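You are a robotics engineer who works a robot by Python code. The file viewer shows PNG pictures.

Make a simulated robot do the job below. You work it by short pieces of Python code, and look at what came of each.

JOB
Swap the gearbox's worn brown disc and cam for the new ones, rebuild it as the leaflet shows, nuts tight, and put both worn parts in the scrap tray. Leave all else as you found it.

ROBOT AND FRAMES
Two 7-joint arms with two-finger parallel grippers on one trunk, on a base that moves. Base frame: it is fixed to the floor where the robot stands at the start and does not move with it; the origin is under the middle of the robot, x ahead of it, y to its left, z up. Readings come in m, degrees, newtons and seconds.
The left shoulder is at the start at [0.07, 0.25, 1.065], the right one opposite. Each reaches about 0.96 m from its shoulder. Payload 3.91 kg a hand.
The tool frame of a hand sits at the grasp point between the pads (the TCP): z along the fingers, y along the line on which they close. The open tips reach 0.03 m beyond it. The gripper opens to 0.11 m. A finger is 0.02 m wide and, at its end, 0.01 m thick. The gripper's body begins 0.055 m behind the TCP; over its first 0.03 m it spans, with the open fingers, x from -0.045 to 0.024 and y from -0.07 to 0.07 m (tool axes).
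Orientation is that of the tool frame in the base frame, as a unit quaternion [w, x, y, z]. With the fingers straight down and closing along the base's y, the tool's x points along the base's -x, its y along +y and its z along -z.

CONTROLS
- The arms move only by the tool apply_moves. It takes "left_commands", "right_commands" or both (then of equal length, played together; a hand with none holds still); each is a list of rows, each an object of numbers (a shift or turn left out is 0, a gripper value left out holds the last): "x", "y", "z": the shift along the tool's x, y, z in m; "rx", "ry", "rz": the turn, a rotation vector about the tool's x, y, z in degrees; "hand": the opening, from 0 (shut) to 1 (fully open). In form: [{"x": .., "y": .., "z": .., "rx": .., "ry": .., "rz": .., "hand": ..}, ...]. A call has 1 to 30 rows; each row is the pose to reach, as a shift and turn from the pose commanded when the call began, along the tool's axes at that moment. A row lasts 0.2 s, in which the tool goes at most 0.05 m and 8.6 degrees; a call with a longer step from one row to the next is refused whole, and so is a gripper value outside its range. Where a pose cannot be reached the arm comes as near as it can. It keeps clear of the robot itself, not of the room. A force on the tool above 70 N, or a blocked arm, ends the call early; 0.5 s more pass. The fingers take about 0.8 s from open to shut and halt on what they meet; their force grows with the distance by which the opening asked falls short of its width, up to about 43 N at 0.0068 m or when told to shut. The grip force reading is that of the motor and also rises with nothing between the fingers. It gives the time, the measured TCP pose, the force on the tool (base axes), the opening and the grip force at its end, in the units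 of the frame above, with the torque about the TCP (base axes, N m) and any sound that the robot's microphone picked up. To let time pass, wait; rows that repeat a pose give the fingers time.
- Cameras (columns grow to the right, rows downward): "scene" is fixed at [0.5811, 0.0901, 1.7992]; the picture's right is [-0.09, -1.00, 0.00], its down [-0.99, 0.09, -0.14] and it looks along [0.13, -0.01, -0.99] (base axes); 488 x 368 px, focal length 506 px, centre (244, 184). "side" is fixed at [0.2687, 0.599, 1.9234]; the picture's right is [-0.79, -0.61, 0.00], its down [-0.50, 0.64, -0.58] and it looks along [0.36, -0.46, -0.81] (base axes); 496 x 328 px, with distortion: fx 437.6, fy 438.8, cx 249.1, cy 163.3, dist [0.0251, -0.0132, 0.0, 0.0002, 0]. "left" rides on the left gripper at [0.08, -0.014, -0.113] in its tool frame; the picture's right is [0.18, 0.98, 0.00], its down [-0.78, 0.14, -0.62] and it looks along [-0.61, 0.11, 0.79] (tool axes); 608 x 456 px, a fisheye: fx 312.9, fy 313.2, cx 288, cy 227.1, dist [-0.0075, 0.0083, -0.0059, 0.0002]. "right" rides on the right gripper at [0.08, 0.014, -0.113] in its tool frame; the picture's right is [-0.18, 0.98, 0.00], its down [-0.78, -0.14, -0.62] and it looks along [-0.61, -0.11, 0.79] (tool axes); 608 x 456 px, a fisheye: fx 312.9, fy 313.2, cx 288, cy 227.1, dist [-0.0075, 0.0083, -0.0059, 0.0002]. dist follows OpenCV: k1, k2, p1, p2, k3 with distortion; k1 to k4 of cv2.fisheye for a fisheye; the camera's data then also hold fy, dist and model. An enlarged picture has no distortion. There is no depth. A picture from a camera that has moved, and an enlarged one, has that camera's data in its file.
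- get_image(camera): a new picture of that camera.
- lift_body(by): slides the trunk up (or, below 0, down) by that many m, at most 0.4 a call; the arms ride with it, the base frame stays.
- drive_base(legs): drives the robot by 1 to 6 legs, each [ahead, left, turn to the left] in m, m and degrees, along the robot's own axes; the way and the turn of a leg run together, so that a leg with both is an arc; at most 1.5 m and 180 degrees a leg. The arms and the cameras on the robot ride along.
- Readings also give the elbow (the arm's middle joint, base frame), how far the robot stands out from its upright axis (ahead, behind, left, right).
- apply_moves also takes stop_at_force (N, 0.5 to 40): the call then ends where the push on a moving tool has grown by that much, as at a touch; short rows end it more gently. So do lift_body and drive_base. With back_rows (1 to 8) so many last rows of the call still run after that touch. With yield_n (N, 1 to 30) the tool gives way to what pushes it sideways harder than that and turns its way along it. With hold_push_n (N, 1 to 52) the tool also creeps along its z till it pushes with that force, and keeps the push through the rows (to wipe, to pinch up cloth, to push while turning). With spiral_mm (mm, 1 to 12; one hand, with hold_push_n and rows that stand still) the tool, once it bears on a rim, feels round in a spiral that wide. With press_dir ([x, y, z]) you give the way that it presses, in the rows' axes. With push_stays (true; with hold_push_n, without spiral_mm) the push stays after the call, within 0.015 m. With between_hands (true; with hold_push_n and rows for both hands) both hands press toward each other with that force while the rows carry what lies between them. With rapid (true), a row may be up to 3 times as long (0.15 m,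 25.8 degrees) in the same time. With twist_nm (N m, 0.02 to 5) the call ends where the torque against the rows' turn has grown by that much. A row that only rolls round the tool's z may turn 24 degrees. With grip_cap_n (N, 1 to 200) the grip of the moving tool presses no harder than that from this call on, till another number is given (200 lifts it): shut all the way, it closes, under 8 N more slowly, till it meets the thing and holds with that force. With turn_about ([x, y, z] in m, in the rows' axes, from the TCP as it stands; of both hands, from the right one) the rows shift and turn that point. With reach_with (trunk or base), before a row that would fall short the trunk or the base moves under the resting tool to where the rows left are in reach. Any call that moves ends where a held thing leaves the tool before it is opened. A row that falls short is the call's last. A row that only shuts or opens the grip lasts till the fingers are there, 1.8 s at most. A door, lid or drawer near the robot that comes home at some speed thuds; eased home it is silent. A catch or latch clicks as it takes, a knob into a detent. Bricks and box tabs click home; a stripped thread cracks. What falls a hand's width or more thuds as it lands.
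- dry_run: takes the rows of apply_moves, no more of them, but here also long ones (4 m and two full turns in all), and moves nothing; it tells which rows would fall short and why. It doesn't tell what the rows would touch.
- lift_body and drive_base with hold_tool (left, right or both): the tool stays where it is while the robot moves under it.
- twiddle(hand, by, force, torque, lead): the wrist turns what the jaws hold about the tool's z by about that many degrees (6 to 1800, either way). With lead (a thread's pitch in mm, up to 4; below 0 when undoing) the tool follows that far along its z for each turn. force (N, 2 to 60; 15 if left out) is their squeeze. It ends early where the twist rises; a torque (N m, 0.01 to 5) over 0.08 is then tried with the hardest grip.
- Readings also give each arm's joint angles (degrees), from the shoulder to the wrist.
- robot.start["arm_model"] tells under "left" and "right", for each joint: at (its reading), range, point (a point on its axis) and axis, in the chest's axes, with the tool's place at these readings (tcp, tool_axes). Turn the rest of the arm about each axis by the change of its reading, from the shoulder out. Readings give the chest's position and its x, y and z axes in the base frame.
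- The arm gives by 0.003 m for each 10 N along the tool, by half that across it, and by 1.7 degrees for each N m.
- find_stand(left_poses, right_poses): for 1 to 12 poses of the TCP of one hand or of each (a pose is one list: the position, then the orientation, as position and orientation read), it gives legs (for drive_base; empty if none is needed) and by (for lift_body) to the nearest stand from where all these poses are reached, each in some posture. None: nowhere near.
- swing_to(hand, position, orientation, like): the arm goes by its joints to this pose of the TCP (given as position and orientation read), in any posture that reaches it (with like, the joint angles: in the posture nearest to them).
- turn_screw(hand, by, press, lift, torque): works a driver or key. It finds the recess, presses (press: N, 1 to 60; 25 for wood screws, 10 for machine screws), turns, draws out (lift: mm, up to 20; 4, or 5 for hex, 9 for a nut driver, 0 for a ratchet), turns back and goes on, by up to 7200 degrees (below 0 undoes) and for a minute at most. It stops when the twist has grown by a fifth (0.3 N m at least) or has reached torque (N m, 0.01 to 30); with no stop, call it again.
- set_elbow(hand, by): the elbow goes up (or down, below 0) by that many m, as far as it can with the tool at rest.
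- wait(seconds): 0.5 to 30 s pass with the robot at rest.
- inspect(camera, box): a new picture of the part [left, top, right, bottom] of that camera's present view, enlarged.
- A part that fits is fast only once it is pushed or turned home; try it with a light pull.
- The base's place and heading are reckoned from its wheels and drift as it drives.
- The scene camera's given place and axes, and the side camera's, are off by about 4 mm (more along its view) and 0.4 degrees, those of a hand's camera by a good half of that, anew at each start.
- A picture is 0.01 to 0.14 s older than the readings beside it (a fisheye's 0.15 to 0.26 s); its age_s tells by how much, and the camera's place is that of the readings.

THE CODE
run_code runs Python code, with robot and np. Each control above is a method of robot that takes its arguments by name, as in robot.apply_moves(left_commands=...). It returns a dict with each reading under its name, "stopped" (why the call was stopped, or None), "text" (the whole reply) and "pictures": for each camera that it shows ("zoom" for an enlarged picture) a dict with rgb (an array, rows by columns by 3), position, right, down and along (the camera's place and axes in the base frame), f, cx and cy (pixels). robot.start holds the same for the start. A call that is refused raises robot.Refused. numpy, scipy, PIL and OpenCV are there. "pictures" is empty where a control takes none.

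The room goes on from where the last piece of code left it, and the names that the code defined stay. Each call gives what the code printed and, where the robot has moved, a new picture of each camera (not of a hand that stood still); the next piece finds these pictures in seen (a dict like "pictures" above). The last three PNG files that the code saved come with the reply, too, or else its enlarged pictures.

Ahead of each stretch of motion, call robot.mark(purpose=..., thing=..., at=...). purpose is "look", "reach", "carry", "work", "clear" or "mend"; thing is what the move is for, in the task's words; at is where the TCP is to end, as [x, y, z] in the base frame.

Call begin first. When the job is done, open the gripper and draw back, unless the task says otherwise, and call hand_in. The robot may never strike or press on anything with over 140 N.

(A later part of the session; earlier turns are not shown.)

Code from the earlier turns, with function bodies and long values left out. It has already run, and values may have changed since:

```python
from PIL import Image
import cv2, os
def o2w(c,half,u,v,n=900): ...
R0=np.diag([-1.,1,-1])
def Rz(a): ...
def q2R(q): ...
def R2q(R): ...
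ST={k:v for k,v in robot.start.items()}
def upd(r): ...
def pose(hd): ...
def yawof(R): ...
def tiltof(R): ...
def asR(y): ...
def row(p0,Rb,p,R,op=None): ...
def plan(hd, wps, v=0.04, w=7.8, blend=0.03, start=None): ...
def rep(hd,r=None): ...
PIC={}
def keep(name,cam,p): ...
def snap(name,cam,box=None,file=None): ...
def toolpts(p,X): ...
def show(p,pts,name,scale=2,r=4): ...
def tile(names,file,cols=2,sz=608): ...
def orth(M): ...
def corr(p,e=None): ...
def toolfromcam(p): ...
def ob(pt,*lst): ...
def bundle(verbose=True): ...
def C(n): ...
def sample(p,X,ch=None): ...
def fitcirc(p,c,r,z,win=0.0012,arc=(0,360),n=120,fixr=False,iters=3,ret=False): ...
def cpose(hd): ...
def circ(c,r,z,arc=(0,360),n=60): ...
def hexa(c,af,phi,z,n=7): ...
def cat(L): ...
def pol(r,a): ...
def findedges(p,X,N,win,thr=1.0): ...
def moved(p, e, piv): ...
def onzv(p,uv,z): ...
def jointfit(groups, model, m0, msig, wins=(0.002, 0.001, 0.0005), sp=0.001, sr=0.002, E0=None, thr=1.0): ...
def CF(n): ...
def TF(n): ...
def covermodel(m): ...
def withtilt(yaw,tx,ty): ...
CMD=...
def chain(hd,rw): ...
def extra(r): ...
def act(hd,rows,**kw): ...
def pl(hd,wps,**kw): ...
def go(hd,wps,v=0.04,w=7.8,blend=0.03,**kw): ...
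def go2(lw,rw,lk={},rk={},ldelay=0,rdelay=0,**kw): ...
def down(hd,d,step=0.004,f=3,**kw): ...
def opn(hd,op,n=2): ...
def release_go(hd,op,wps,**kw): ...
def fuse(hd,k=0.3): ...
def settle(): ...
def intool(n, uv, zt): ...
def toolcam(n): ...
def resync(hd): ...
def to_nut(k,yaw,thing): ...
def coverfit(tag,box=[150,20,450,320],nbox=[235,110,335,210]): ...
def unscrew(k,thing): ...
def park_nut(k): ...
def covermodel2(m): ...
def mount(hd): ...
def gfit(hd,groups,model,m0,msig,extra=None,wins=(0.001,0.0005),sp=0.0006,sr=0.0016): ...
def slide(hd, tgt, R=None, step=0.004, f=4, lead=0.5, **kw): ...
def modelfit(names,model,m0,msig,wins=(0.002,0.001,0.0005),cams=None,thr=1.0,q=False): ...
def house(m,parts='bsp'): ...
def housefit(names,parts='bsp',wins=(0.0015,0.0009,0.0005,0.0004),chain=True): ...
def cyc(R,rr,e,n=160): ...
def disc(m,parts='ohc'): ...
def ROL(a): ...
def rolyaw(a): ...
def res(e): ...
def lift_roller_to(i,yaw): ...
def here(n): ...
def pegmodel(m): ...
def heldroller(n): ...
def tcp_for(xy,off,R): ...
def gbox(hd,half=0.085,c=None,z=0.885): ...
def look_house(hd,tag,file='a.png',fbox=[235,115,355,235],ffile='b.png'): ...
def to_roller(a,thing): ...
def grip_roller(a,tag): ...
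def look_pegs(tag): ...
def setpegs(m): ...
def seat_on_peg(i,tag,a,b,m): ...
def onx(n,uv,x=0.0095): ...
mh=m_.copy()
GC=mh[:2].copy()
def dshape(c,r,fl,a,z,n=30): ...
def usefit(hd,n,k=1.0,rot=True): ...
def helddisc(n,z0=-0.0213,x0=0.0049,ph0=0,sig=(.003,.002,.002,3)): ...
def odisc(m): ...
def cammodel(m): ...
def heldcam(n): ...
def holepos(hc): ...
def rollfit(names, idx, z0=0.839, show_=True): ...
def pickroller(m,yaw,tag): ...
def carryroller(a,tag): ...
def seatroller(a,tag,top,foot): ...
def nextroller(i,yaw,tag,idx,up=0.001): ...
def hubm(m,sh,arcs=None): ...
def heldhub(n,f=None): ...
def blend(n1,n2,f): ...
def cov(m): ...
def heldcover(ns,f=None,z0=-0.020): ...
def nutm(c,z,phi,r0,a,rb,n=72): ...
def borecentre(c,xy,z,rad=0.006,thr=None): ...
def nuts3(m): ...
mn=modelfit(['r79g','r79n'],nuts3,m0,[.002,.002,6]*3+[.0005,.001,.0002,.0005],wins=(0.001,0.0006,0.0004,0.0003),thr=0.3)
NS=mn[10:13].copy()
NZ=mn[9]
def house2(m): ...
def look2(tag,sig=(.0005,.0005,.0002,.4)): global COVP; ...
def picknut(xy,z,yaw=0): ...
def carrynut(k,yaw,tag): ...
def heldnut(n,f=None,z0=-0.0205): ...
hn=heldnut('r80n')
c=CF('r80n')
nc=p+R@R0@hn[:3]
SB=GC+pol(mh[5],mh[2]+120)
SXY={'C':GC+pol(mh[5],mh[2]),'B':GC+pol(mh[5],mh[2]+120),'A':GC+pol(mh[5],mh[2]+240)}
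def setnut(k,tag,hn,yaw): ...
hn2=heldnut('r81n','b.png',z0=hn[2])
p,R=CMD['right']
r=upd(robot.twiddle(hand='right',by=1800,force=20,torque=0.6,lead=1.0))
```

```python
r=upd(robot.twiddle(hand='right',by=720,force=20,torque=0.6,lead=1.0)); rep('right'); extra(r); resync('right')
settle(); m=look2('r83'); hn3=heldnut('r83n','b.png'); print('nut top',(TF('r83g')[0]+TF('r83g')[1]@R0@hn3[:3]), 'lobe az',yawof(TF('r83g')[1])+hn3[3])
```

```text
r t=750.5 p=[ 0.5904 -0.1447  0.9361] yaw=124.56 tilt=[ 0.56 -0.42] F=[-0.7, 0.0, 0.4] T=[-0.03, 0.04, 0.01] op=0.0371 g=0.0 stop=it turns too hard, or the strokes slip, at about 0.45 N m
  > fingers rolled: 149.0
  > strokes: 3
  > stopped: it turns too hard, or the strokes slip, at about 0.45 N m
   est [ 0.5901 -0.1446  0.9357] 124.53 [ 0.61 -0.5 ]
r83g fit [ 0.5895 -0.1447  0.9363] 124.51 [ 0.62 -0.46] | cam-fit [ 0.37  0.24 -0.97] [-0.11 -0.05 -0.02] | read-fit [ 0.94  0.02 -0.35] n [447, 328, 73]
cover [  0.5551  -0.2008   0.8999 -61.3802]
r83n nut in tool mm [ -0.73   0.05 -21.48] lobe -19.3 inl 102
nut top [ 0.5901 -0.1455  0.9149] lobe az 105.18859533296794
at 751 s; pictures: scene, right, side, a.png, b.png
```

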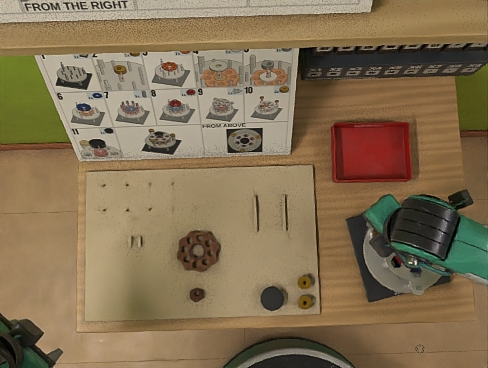

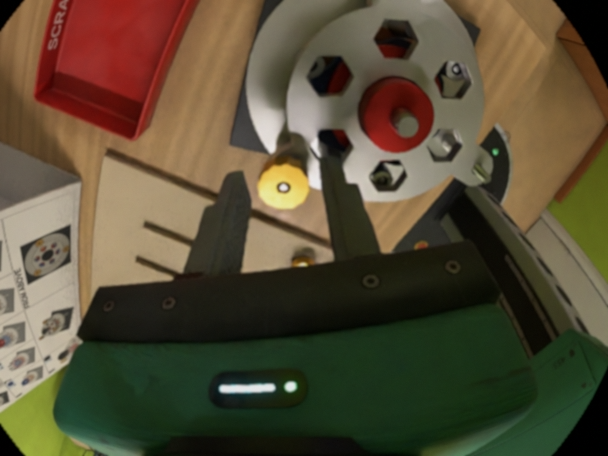

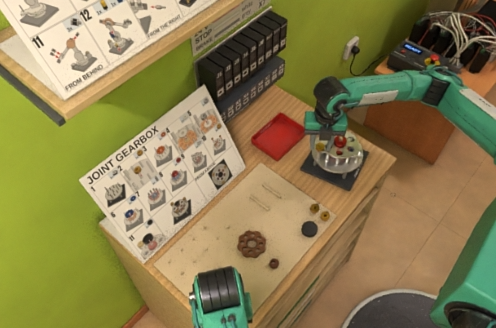

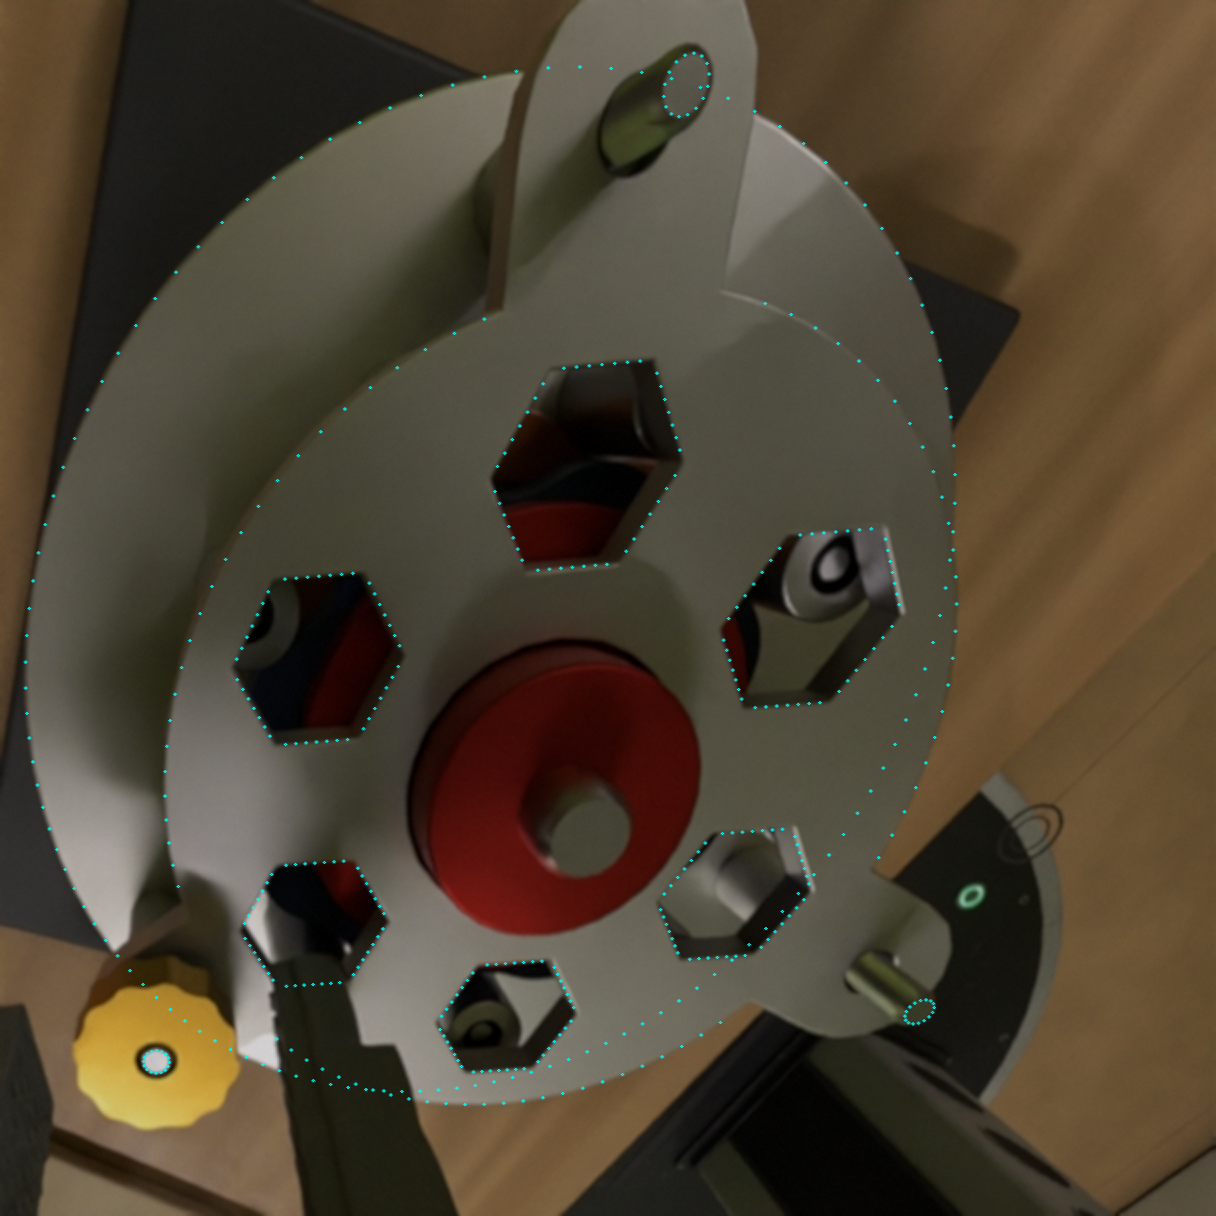

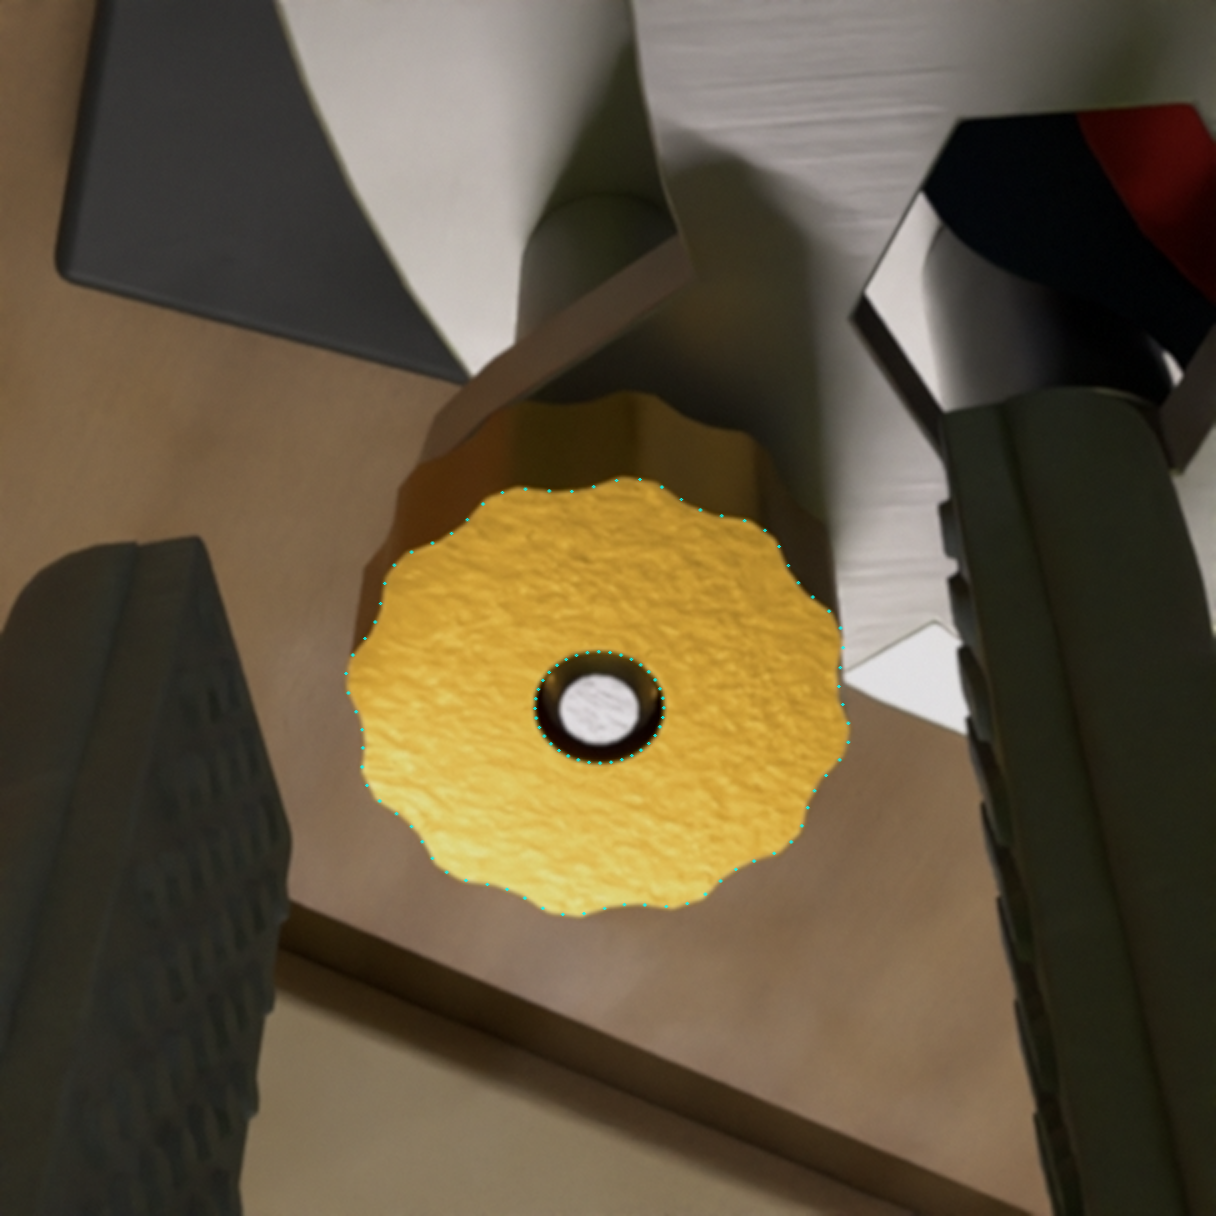

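```python
ks=[k for k in PIC if k.startswith('r') and k[1:].rstrip('abcdefghijklmnopqrstuvwxyzABCDEFGHIJKLMNOPQRSTUVWXYZ').isdigit() and int(k[1:].rstrip('abcdefghijklmnopqrstuvwxyzABCDEFGHIJKLMNOPQRSTUVWXYZ'))<17]
for k in ks: print(k,np.round(PIC[k]['tp'],4),round(yawof(PIC[k]['tR']),1),PIC[k]['rgb'].shape[:2],round(PIC[k]['f']))
ims=[]
for k in ks:
    im=cv2.resize(np.asarray(PIC[k]['rgb']).astype(np.uint8),(240,240)); cv2.putText(im,k,(5,20),0,0.7,(0,255,255),2); ims.append(im)
while len(ims)%6: ims.append(np.zeros_like(ims[0]))
Image.fromarray(np.vstack([np.hstack(ims[i:i+6]) for i in range(0,len(ims),6)])).save('a.png')
```

```text
r0rails [ 0.437  -0.3792  1.0316] 0.1 (608, 608) 269
r1 [ 0.5542 -0.2071  0.9993] -45.0 (456, 608) 313
r1g [ 0.5542 -0.2071  0.9993] -45.0 (608, 608) 584
r1tray [ 0.5542 -0.2071  0.9993] -45.0 (608, 608) 275
r1top [ 0.5542 -0.2071  0.9993] -45.0 (608, 608) 575
r2g [ 0.5561 -0.2015  0.9428] -45.0 (608, 608) 563
r2A [ 0.5561 -0.2015  0.9428] -45.0 (608, 608) 1788
r2B [ 0.5561 -0.2015  0.9428] -45.0 (608, 608) 1807
r3g [ 0.5569 -0.2028  0.9418] -45.0 (608, 608) 966
r4g [ 0.5574 -0.2021  0.965 ] -45.0 (608, 608) 946
r5 [0.4884 0.0523 0.857 ] -45.0 (456, 608) 313
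r5m [0.4884 0.0523 0.857 ] -45.0 (608, 608) 525
r6m [0.4872 0.0504 0.8386] -45.0 (608, 608) 525
r7g [ 0.5878 -0.1445  0.9624] -90.2 (608, 608) 563
r7n [ 0.5878 -0.1445  0.9624] -90.2 (608, 608) 2198
r8g [ 0.5897 -0.1453  0.9347] -90.2 (608, 608) 563
r8n [ 0.5897 -0.1453  0.9347] -90.2 (608, 608) 1502
r9n [ 0.5897 -0.1454  0.9364] 30.4 (608, 608) 1502
r9g [ 0.5897 -0.1454  0.9364] 30.4 (608, 608) 397
r10n [ 0.5904 -0.1455  0.9445] 30.5 (608, 608) 1502
r10g [ 0.5904 -0.1455  0.9445] 30.5 (608, 608) 397
r11n [ 0.5475 -0.0141  0.8421] 0.3 (608, 608) 1502
r12g [ 0.589  -0.2588  0.9525] -120.0 (608, 608) 483
r12n [ 0.589  -0.2588  0.9525] -120.0 (608, 608) 1777
r13n [ 0.5877 -0.2584  0.9457] 19.5 (608, 608) 1502
r13g [ 0.5877 -0.2584  0.9457] 19.5 (608, 608) 549
r14g [ 0.4901 -0.2009  0.9527] -120.3 (608, 608) 483
r14n [ 0.4901 -0.2009  0.9527] -120.3 (608, 608) 1777
r15n [ 0.4905 -0.2006  0.9425] 40.6 (608, 608) 1502
r15g [ 0.4905 -0.2006  0.9425] 40.6 (608, 608) 619
at 751 s; pictures: a.png
```

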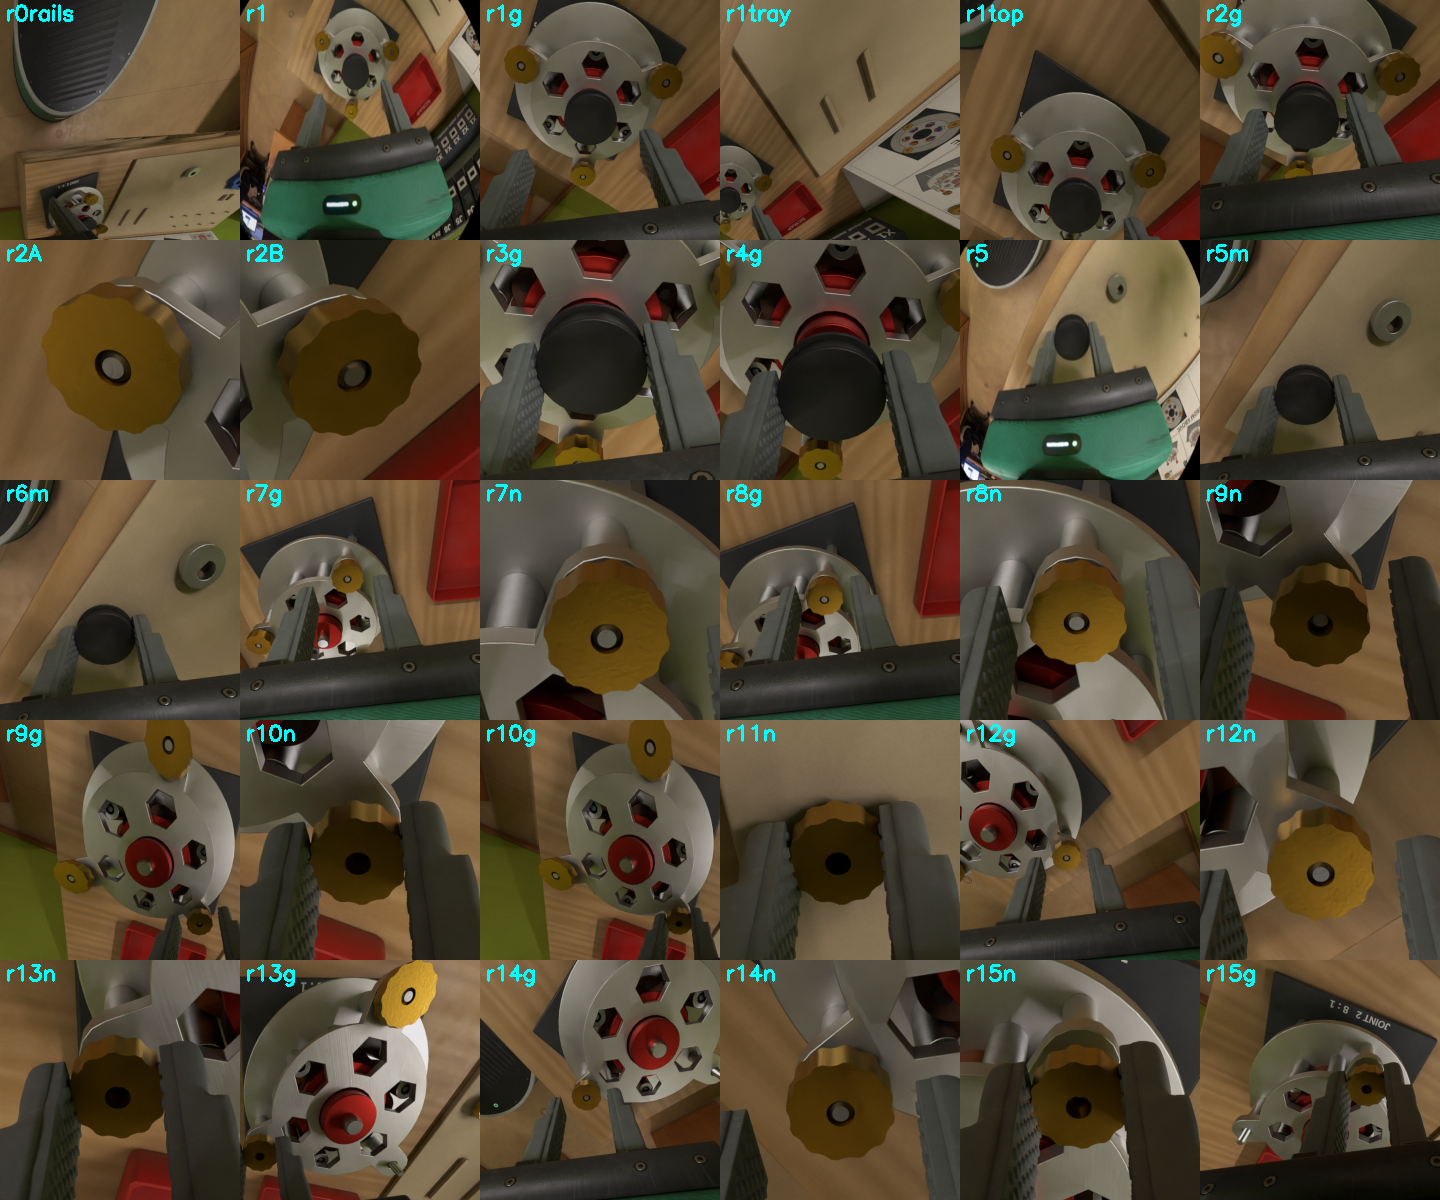

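```python
def proud(n,z0=None,f=None):
    t=toolcam(n); tp=PIC[n]['tp']; z0=0.9142-tp[2] if z0 is None else z0
    best=None; mod=lambda m:nutm(m[:2],z0,m[2],*m[3:6])
    k=min(SXY,key=lambda k:np.linalg.norm(SXY[k]-tp[:2])); c0=(R0@PIC[n]['tR'].T@np.r_[SXY[k]-tp[:2],0])[:2]
    for dx in (-0.0012,0,0.0012):
      for dy in (-0.001,0,0.001):
        for ph in (-10,0,10):
            m=modelfit(None,mod,np.r_[c0+[dx,dy],ph,NS],[.002,.002,8,.0002,.00005,.0001],wins=(0.0008,0.0004),cams=[t],thr=0.2,q=True)
            X,N=mod(m); uv,ok=findedges(t,X,N,0.0004,0.2); v=((onzv(t,uv[ok],X[ok,2])-X[ok])*N[ok]).sum(1); sc=(abs(v)<1e-4).sum()
            if best is None or sc>best[0]: best=(sc,m)
    m=best[1]
    s=modelfit(None,lambda q:circ(q[:2],q[2],z0,n=40),[m[0]+0.0001,m[1],0.002],[.001,.001,.0002],wins=(0.0005,0.0003),cams=[t],thr=0.3,q=True)
    d=np.r_[m[:2],z0]-t['position']; u=d[:2]/np.linalg.norm(d[:2]); tanv=np.linalg.norm(d[:2])/abs(d[2]); e=s[:2]-m[:2]
    print(n,k,'inl',best[0],'stud tip above nut mm %.3f'%(e@u/tanv*1e3),'side %.3f'%((e[0]*u[1]-e[1]*u[0])*1e3),'lobe az %.1f'%((yawof(PIC[n]['tR'])+m[2])%30),'r %.2f'%(s[2]*1e3))
    if f: show(t,np.vstack([mod(m)[0],circ(s[:2],s[2],z0,n=20)[0]]),f,r=1)
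for n in ['r7n','r8n','r12n','r14n','r82n','r83n']: proud(n)
```

```text
r7n B inl 106 stud tip above nut mm 0.049 side 0.004 lobe az 12.6 r 1.94
r8n B inl 108 stud tip above nut mm 0.057 side 0.006 lobe az 12.2 r 1.99
r12n C inl 45 stud tip above nut mm 0.208 side 0.127 lobe az 0.8 r 1.95
r14n A inl 107 stud tip above nut mm 0.077 side 0.012 lobe az 12.6 r 1.99
r82n B inl 105 stud tip above nut mm -0.145 side 0.001 lobe az 6.0 r 2.00
r83n B inl 103 stud tip above nut mm 0.184 side 0.013 lobe az 15.4 r 2.00
at 751 s; pictures: none, as the robot has not moved
```

```python
NXY={'C':mn[3:5].copy(),'A':mn[6:8].copy()}
def gonut(k,tag):
    p,R=CMD['right']; p=p.copy(); y=yawof(R); q=NXY[k]
    robot.mark(purpose='reach',thing='nut',at=[float(q[0]),float(q[1]),0.842])
    wp=[([p[0],p[1],0.96],y,0.037),([p[0],p[1],0.988],y*0.9,0.037),([q[0],q[1]-0.025,0.965],y*0.15,0.036),([q[0],q[1],0.92],0,0.036),([q[0],q[1],0.866],0,0.036)]
    go('right',wp,blend=0.02); settle()
    snap(tag+'n','right',[215,70,365,220]); here(tag+'n'); c=CF(tag+'n'); c0=borecentre(c,q,NZ)
    mod=lambda m:nutm(m[:2],m[2],m[3],*NS)
    m=modelfit([tag+'n'],mod,np.r_[c0,NZ,-3.5],[.002,.002,.001,6],wins=(0.001,0.0006,0.0003),thr=0.3)
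    show(c,mod(m)[0],'a.png',r=1); print(CMD['right'][0]); return m
usefit('right','r83g'); COVP=np.array([0.5552,-0.2009,0.8998,-61.37])
mnu=gonut('C','r84')
```

```text
r t=754.8 p=[ 0.5563 -0.0908  0.9629] yaw=69.23 tilt=[2.9  8.67] F=[0.1, -0.2, -0.1] T=[-0.02, 0.0, 0.04] op=0.0371 g=0.0 stop=None
  > right hand out of reach, approached as far as the arm can: row 12 (row 12: joint 3, 7 at its end (1 is at the shoulder); short by 0.011 m and 8.0 degrees)
   est [ 0.5246 -0.0359  0.8952] meas-chain mm [ 45.3 -77.8  97.4] deg [ 5.8  -7.75 69.07]
  fit [ 0.5106 -0.0119  0.8216 -5.2962] n 103 inl 70
[ 0.5246 -0.0359  0.8952]
at 755 s; pictures: scene, right, side, a.png
```

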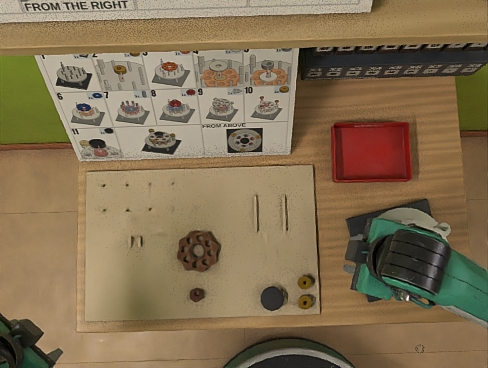

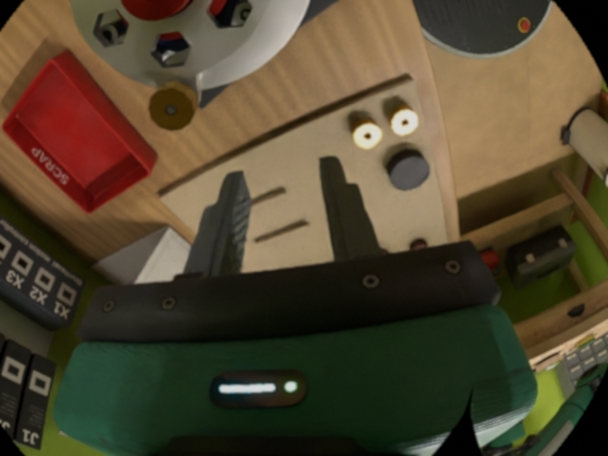

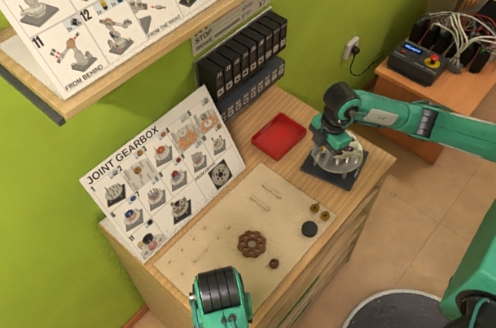

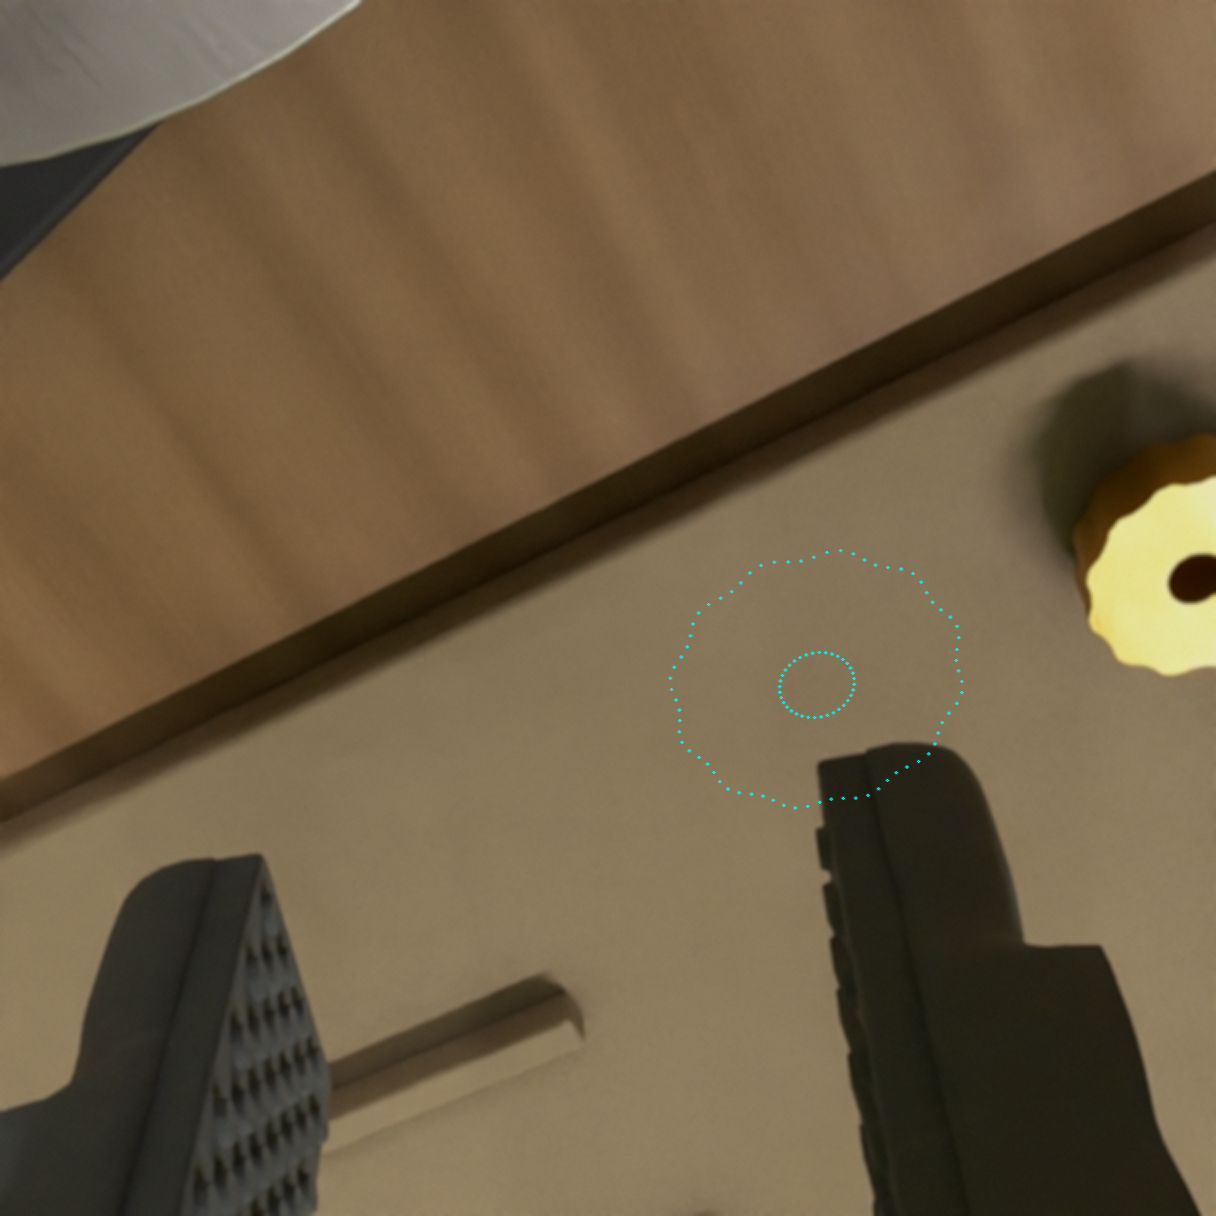

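```python
resync('right')
print(ST['right_joint angles'], ST['right_elbow'], ST["right joints allow a turn about the tool's z of"], ST['chest position'], ST['trunk travel left (down, up)'])
am=robot.start['arm_model']['right']; print(am if not isinstance(am,dict) else {k:v for k,v in am.items()})
print(ST['text'])
```

```text
est [ 0.5562 -0.0902  0.9635] 69.25 [2.89 8.53]
[54.6, 21.4, -43.6, 107.0, -116.9, 116.5, 173.9] [0.3853, -0.3829, 0.9466] [0.0, -350.0] [0.0032, 0.0007, 1.1522] [-0.587, 0.353]
{'at': [83.6, 72.06, -55.44, 120.88, -76.39, 115.15, -128.74], 'range': [[-66.0, 170.0], [-23.0, 147.0], [-147.0, 147.0], [2.0, 144.0], [-164.0, 164.0], [-115.0, 115.0], [-172.0, 172.0]], 'point': [[0.0662, -0.1734, 0.0007], [0.0662, -0.249, 0.0008], [0.103, -0.3632, -0.0031], [0.2056, -0.6245, -0.0026], [0.2862, -0.5546, 0.0524], [0.4281, -0.3768, 0.16], [0.4284, -0.3769, 0.105]], 'axis': [[0.0, -1.0, 0.0009], [-0.1081, -0.0009, -0.9941], [0.3063, -0.9514, -0.0324], [-0.4475, -0.174, 0.8772], [0.5639, 0.7065, 0.4278], [-0.78, 0.6258, -0.0054], [0.0061, -0.001, -1.0]], 'slides': [False, False, False, False, False, False, False], 'tcp': [0.4292, -0.377, -0.03], 'tool_axes': [[-1.0, 0.0001, -0.0061], [0.0001, 1.0, -0.001], [0.0061, -0.001, -1.0]]}
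t: 755.3
left_position: [0.47, 0.4287, 1.002]
left_orientation: [-0.001, 0.381, 0.925, -0.001]
left_force: [-0.4, 1.3, -0.3]
left_mean force: [0.48, 0.22, -0.34]
left_ft_torque: [0.0, 0.0, -0.01]
left_opening: 0.0602
left_grip_force: 0.1
left_joint angles: [54.3, 74.8, -42.2, 117.1, 87.9, -105.6, -6.6]
left_elbow: [0.1727, 0.6325, 1.0946]
right_position: [0.5562, -0.0907, 0.963]
right_orientation: [0.064, -0.566, 0.82, 0.047]
right_force: [-0.8, -0.1, -0.4]
right_mean force: [-0.21, -0.11, 0.09]
right_ft_torque: [-0.03, 0.0, 0.04]
right_opening: 0.0371
right_grip_force: 0.0
right_joint angles: [54.6, 21.4, -43.6, 107.0, -116.9, 116.5, 173.9]
right_elbow: [0.3853, -0.3829, 0.9466]
trunk travel left (down, up): [-0.587, 0.353]
robot x, y, heading: [0.0, 0.0008, -0.1]
stands out: [0.615, 0.29, 0.715, 0.463]
chest position: [0.0032, 0.0007, 1.1522]
chest axes: [[1.0, 0.0, -0.0034], [0.0, 1.0, -0.0013], [0.0034, 0.0013, 1.0]]
at 755 s; pictures: none, as the robot has not moved
```

```python
q=NXY['C']; p,R=CMD['right']
wp=[([0.55,-0.08,0.985],120,0.036),([0.53,-0.05,0.985],220,0.036),([q[0],q[1]-0.005,0.95],320,0.036),([q[0],q[1],0.905],360,0.036),([q[0],q[1],0.866],360,0.036)]
rows=plan('right',wp,v=0.03,w=15,blend=0.02,start=tuple(CMD['right'])); print(len(rows))
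for x in rows: print({k:round(v,3) for k,v in x.items()})
print(robot.dry_run(right_commands=rows)['text'])
```

```text
24
{'x': -0.001, 'y': 0.001, 'z': -0.003, 'rx': -0.497, 'ry': 1.151, 'rz': -6.796, 'hand': 0.336}
{'x': -0.004, 'y': 0.004, 'z': -0.008, 'rx': -1.492, 'ry': 3.453, 'rz': -20.389, 'hand': 0.333}
{'x': -0.007, 'y': 0.007, 'z': -0.013, 'rx': -2.487, 'ry': 5.755, 'rz': -33.981, 'hand': 0.331}
{'x': -0.01, 'y': 0.01, 'z': -0.017, 'rx': -3.481, 'ry': 8.056, 'rz': -47.574, 'hand': 0.328}
{'x': -0.013, 'y': 0.013, 'z': -0.018, 'rx': -4.56, 'ry': 8.321, 'rz': -61.319, 'hand': 0.327}
{'x': -0.016, 'y': 0.017, 'z': -0.019, 'rx': -5.665, 'ry': 7.904, 'rz': -75.108, 'hand': 0.327}
{'x': -0.019, 'y': 0.021, 'z': -0.019, 'rx': -6.774, 'ry': 7.382, 'rz': -88.894, 'hand': 0.327}
{'x': -0.021, 'y': 0.025, 'z': -0.018, 'rx': -7.887, 'ry': 6.747, 'rz': -102.678, 'hand': 0.327}
{'x': -0.024, 'y': 0.029, 'z': -0.017, 'rx': -9.003, 'ry': 5.99, 'rz': -116.457, 'hand': 0.327}
{'x': -0.027, 'y': 0.033, 'z': -0.016, 'rx': -10.124, 'ry': 5.098, 'rz': -130.233, 'hand': 0.327}
{'x': -0.029, 'y': 0.036, 'z': -0.015, 'rx': -11.25, 'ry': 4.054, 'rz': -144.002, 'hand': 0.327}
{'x': -0.032, 'y': 0.04, 'z': -0.012, 'rx': -12.381, 'ry': 2.837, 'rz': -157.763, 'hand': 0.327}
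{'x': -0.035, 'y': 0.045, 'z': -0.008, 'rx': -13.519, 'ry': 1.419, 'rz': -171.513, 'hand': 0.327}
{'x': -0.038, 'y': 0.049, 'z': -0.003, 'rx': 13.744, 'ry': 0.22, 'rz': 173.627, 'hand': 0.327}
{'x': -0.04, 'y': 0.053, 'z': 0.002, 'rx': 12.709, 'ry': 1.747, 'rz': 159.878, 'hand': 0.327}
{'x': -0.043, 'y': 0.057, 'z': 0.008, 'rx': 11.667, 'ry': 3.069, 'rz': 146.118, 'hand': 0.327}
{'x': -0.045, 'y': 0.061, 'z': 0.013, 'rx': 10.618, 'ry': 4.215, 'rz': 132.35, 'hand': 0.327}
{'x': -0.046, 'y': 0.064, 'z': 0.019, 'rx': 9.563, 'ry': 5.206, 'rz': 118.576, 'hand': 0.327}
{'x': -0.048, 'y': 0.067, 'z': 0.027, 'rx': 8.503, 'ry': 6.059, 'rz': 104.797, 'hand': 0.327}
{'x': -0.048, 'y': 0.069, 'z': 0.042, 'rx': 7.438, 'ry': 6.788, 'rz': 91.014, 'hand': 0.327}
{'x': -0.047, 'y': 0.069, 'z': 0.058, 'rx': 6.369, 'ry': 7.403, 'rz': 77.228, 'hand': 0.327}
{'x': -0.045, 'y': 0.069, 'z': 0.078, 'rx': 5.737, 'ry': 7.716, 'rz': 69.095, 'hand': 0.327}
{'x': -0.042, 'y': 0.069, 'z': 0.097, 'rx': 5.737, 'ry': 7.716, 'rz': 69.095, 'hand': 0.327}
{'x': -0.041, 'y': 0.069, 'z': 0.106, 'rx': 5.737, 'ry': 7.716, 'rz': 69.095, 'hand': 0.327}
right hand would fall short: row 14, 15, 16, 17, 18, 19, 20, 21, 22, 23, 24 (row 14: joint 3, 7 at its end (1 is at the shoulder); short by 0.005 m and 163.0 degrees; another posture of the arm reaches the last pose; with reach_with the robot looks for a place from which the rows are in reach)
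at 755 s; pictures: scene, side
```

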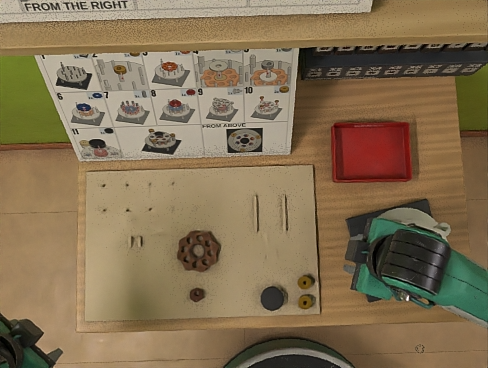

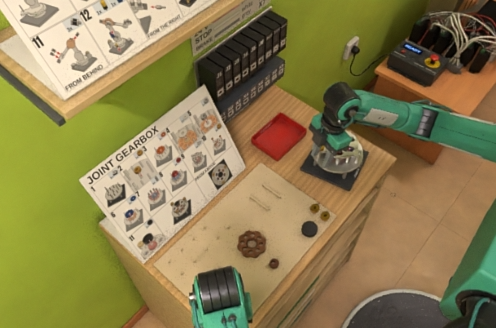

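```python
def unwrap(rows):
    prev=np.zeros(3)
    for x in rows:
        v=np.array([x.get(k,0) for k in('rx','ry','rz')]); n=np.linalg.norm(v)
        if n>1e-6:
            alt=v*(1-360/n)
            if np.linalg.norm(alt-prev)<np.linalg.norm(v-prev): v=alt
        x.update(rx=float(v[0]),ry=float(v[1]),rz=float(v[2])); prev=v
    return rows
wp=[([0.55,-0.08,0.985],120,0.036),([0.53,-0.05,0.985],220,0.036),([q[0],q[1]-0.005,0.96],320,0.036),([q[0],q[1],0.925],360,0.036)]
rows=unwrap(plan('right',wp,v=0.03,w=15,blend=0.02,start=tuple(CMD['right']))); print(len(rows))
print(np.round([[x['rx'],x['ry'],x['rz']] for x in rows],1))
print(robot.dry_run(right_commands=rows)['text'])
```

```text
22
[[  -0.5    1.2   -7. ]
 [  -1.5    3.6  -21. ]
 [  -2.6    5.9  -35. ]
 [  -3.6    8.3  -48.9]
 [  -4.7    8.3  -63.1]
 [  -5.8    7.8  -77.3]
 [  -7.     7.3  -91.5]
 [  -8.1    6.6 -105.7]
 [  -9.3    5.8 -119.8]
 [ -10.4    4.8 -134. ]
 [ -11.6    3.7 -148.2]
 [ -12.8    2.4 -162.3]
 [ -13.9    0.9 -176.5]
 [ -15.1   -1.  -190.6]
 [ -16.3   -3.1 -204.7]
 [ -17.5   -5.6 -218.8]
 [ -18.7   -8.7 -232.8]
 [ -20.   -12.5 -246.7]
 [ -21.2  -17.3 -260.6]
 [ -22.5  -23.5 -274.2]
 [ -23.5  -29.2 -283.5]
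 [ -23.9  -32.1 -287.5]]
every row is in reach
at 755 s; pictures: scene, side
```

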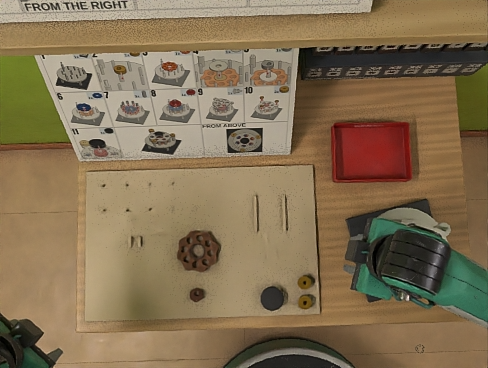

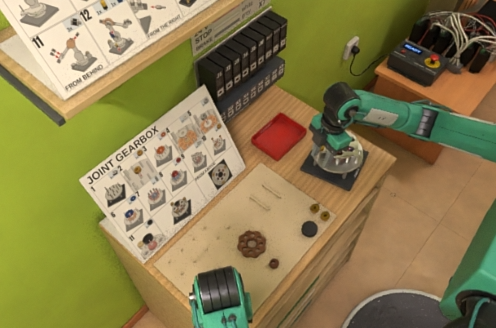

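```python
robot.mark(purpose='mend',thing='unwind the wrist on the way to the nut',at=[float(q[0]),float(q[1]),0.925])
r=act('right',rows,rapid=True); resync('right')
print(ST['right_joint angles'], ST['right_elbow'], ST["right joints allow a turn about the tool's z of"])
```

```text
r t=760.0 p=[ 0.5119 -0.0133  0.9249] yaw=0.00 tilt=[-0.11  0.  ] F=[1.2, -0.7, -0.1] T=[-0.01, 0.02, 0.0] op=0.0371 g=0.0 stop=None
   est [ 0.511  -0.0124  0.9247] meas-chain mm [-0.   0.5 -1. ] deg [-0.08  0.11 -0.06]
   est [ 0.511 -0.012  0.924] -0.06 [-0.11 -0.08]
[82.0, 21.6, -86.3, 105.5, -97.1, 92.7, -96.4] [0.4432, -0.3794, 1.1013] [270.0, -70.0]
at 760 s; pictures: scene, right, side
```

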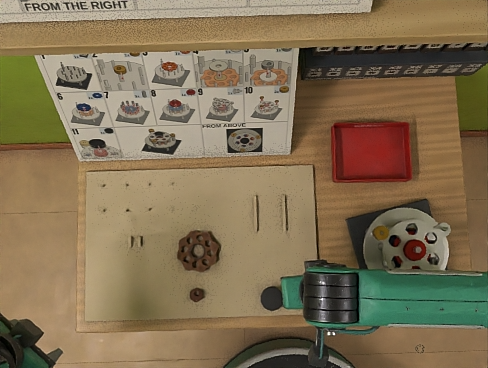

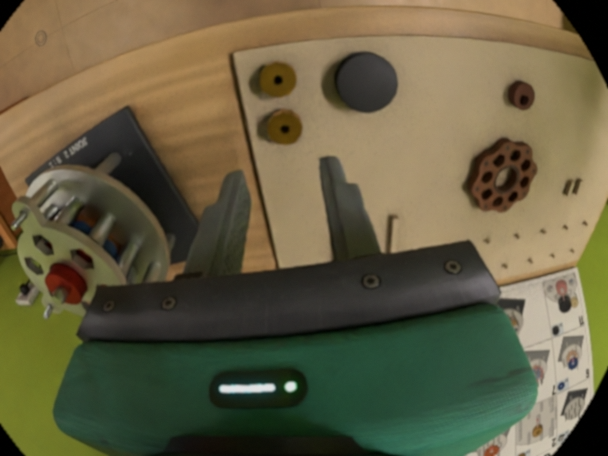

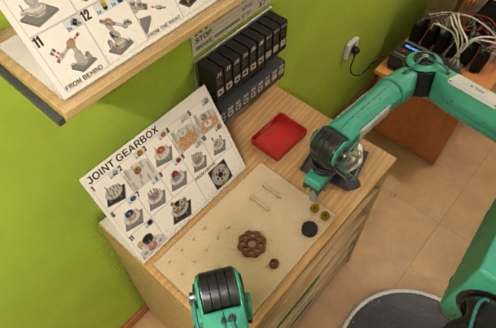

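```python
def findnut(tag,ks,box):
    snap(tag+'n','right',box); here(tag+'n'); c=CF(tag+'n')
    m0=np.r_[np.ravel([np.r_[borecentre(c,NXY[k],NZ),-3.5] for k in ks]),NZ]
    mod=lambda m:cat([nutm(m[3*i:3*i+2],m[-1],m[3*i+2],*NS) for i in range(len(ks))])
    m=modelfit([tag+'n'],mod,m0,[.002,.002,6]*len(ks)+[.001],wins=(0.001,0.0006,0.0004),thr=0.2)
    X,N=mod(m); uv,ok=findedges(c,X,N,0.0005,0.2); v=((onzv(c,uv[ok],X[ok,2])-X[ok])*N[ok]).sum(1)
    show(c,X,'c.png',r=1); return m,(abs(v)<1.5e-4).sum()/len(X)
mnu,sc=findnut('r85',['C','A'],[225,45,340,160]); print(sc)
assert sc>0.7 and np.linalg.norm(mnu[:2]-NXY['C'])<0.003
robot.mark(purpose='reach',thing='nut',at=[float(mnu[0]),float(mnu[1]),0.842])
go('right',[([mnu[0],mnu[1],0.875],0,0.036),([mnu[0],mnu[1],mnu[-1]+0.0205],0,0.036)],v=0.02)
act('right',[dict(hand=0.0)],grip_cap_n=20)
if 0.022<ST['right_opening']<0.028: mcov,hn=carrynut('C',0,'r86')
print(ST['right_joint angles'], ST["right joints allow a turn about the tool's z of"])
```

```text
fit [ 0.51   -0.0117 -2.2284  0.4737 -0.0097 -2.5082  0.8212] n 216 inl 212
0.9814814814814815
r t=761.8 p=[ 0.5108 -0.0115  0.8423] yaw=0.11 tilt=[-0.    0.23] F=[-0.6, -0.2, 0.5] T=[0.01, -0.01, -0.03] op=0.0371 g=0.0 stop=None
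   est [ 0.5102 -0.0117  0.8418] meas-chain mm [0.4 0.2 0.4] deg [0.27 0.08 0.16]
r t=763.3 p=[ 0.5107 -0.0111  0.8426] yaw=0.23 tilt=[0. 0.] F=[0.0, 0.2, -0.5] T=[-0.03, 0.03, 0.02] op=0.0233 g=21.1 stop=None
   est [ 0.5103 -0.0113  0.842 ] meas-chain mm [0.4 1.2 0.6] deg [-0.12  0.01  0.18]
r t=766.5 p=[ 0.5881 -0.2588  0.9542] yaw=0.23 tilt=[0. 0.] F=[-0.5, 0.1, 0.2] T=[0.0, 0.0, -0.01] op=0.0233 g=21.3 stop=None
   est [ 0.5876 -0.2584  0.9536] meas-chain mm [ 0.5 -0.3  0.3] deg [-0.05  0.01  0.23]
r86g fit [ 0.5879 -0.2585  0.9531] 0.13 [-0.03  0.05] | cam-fit [-0.11 -0.01  0.38] [-0.15  0.02  0.1 ] | read-fit [ 0.33 -0.24  1.13] n [453, 341, 61]
cover [  0.5552  -0.2007   0.9    -61.3609]
r86n nut in tool mm [ -0.66  -0.09 -20.02] lobe -3.8 inl 78
[83.0, 49.4, -81.8, 102.3, -94.0, 93.7, -127.8] [300.0, -40.0]
at 767 s; pictures: scene, right, side, c.png, a.png, b.png
```

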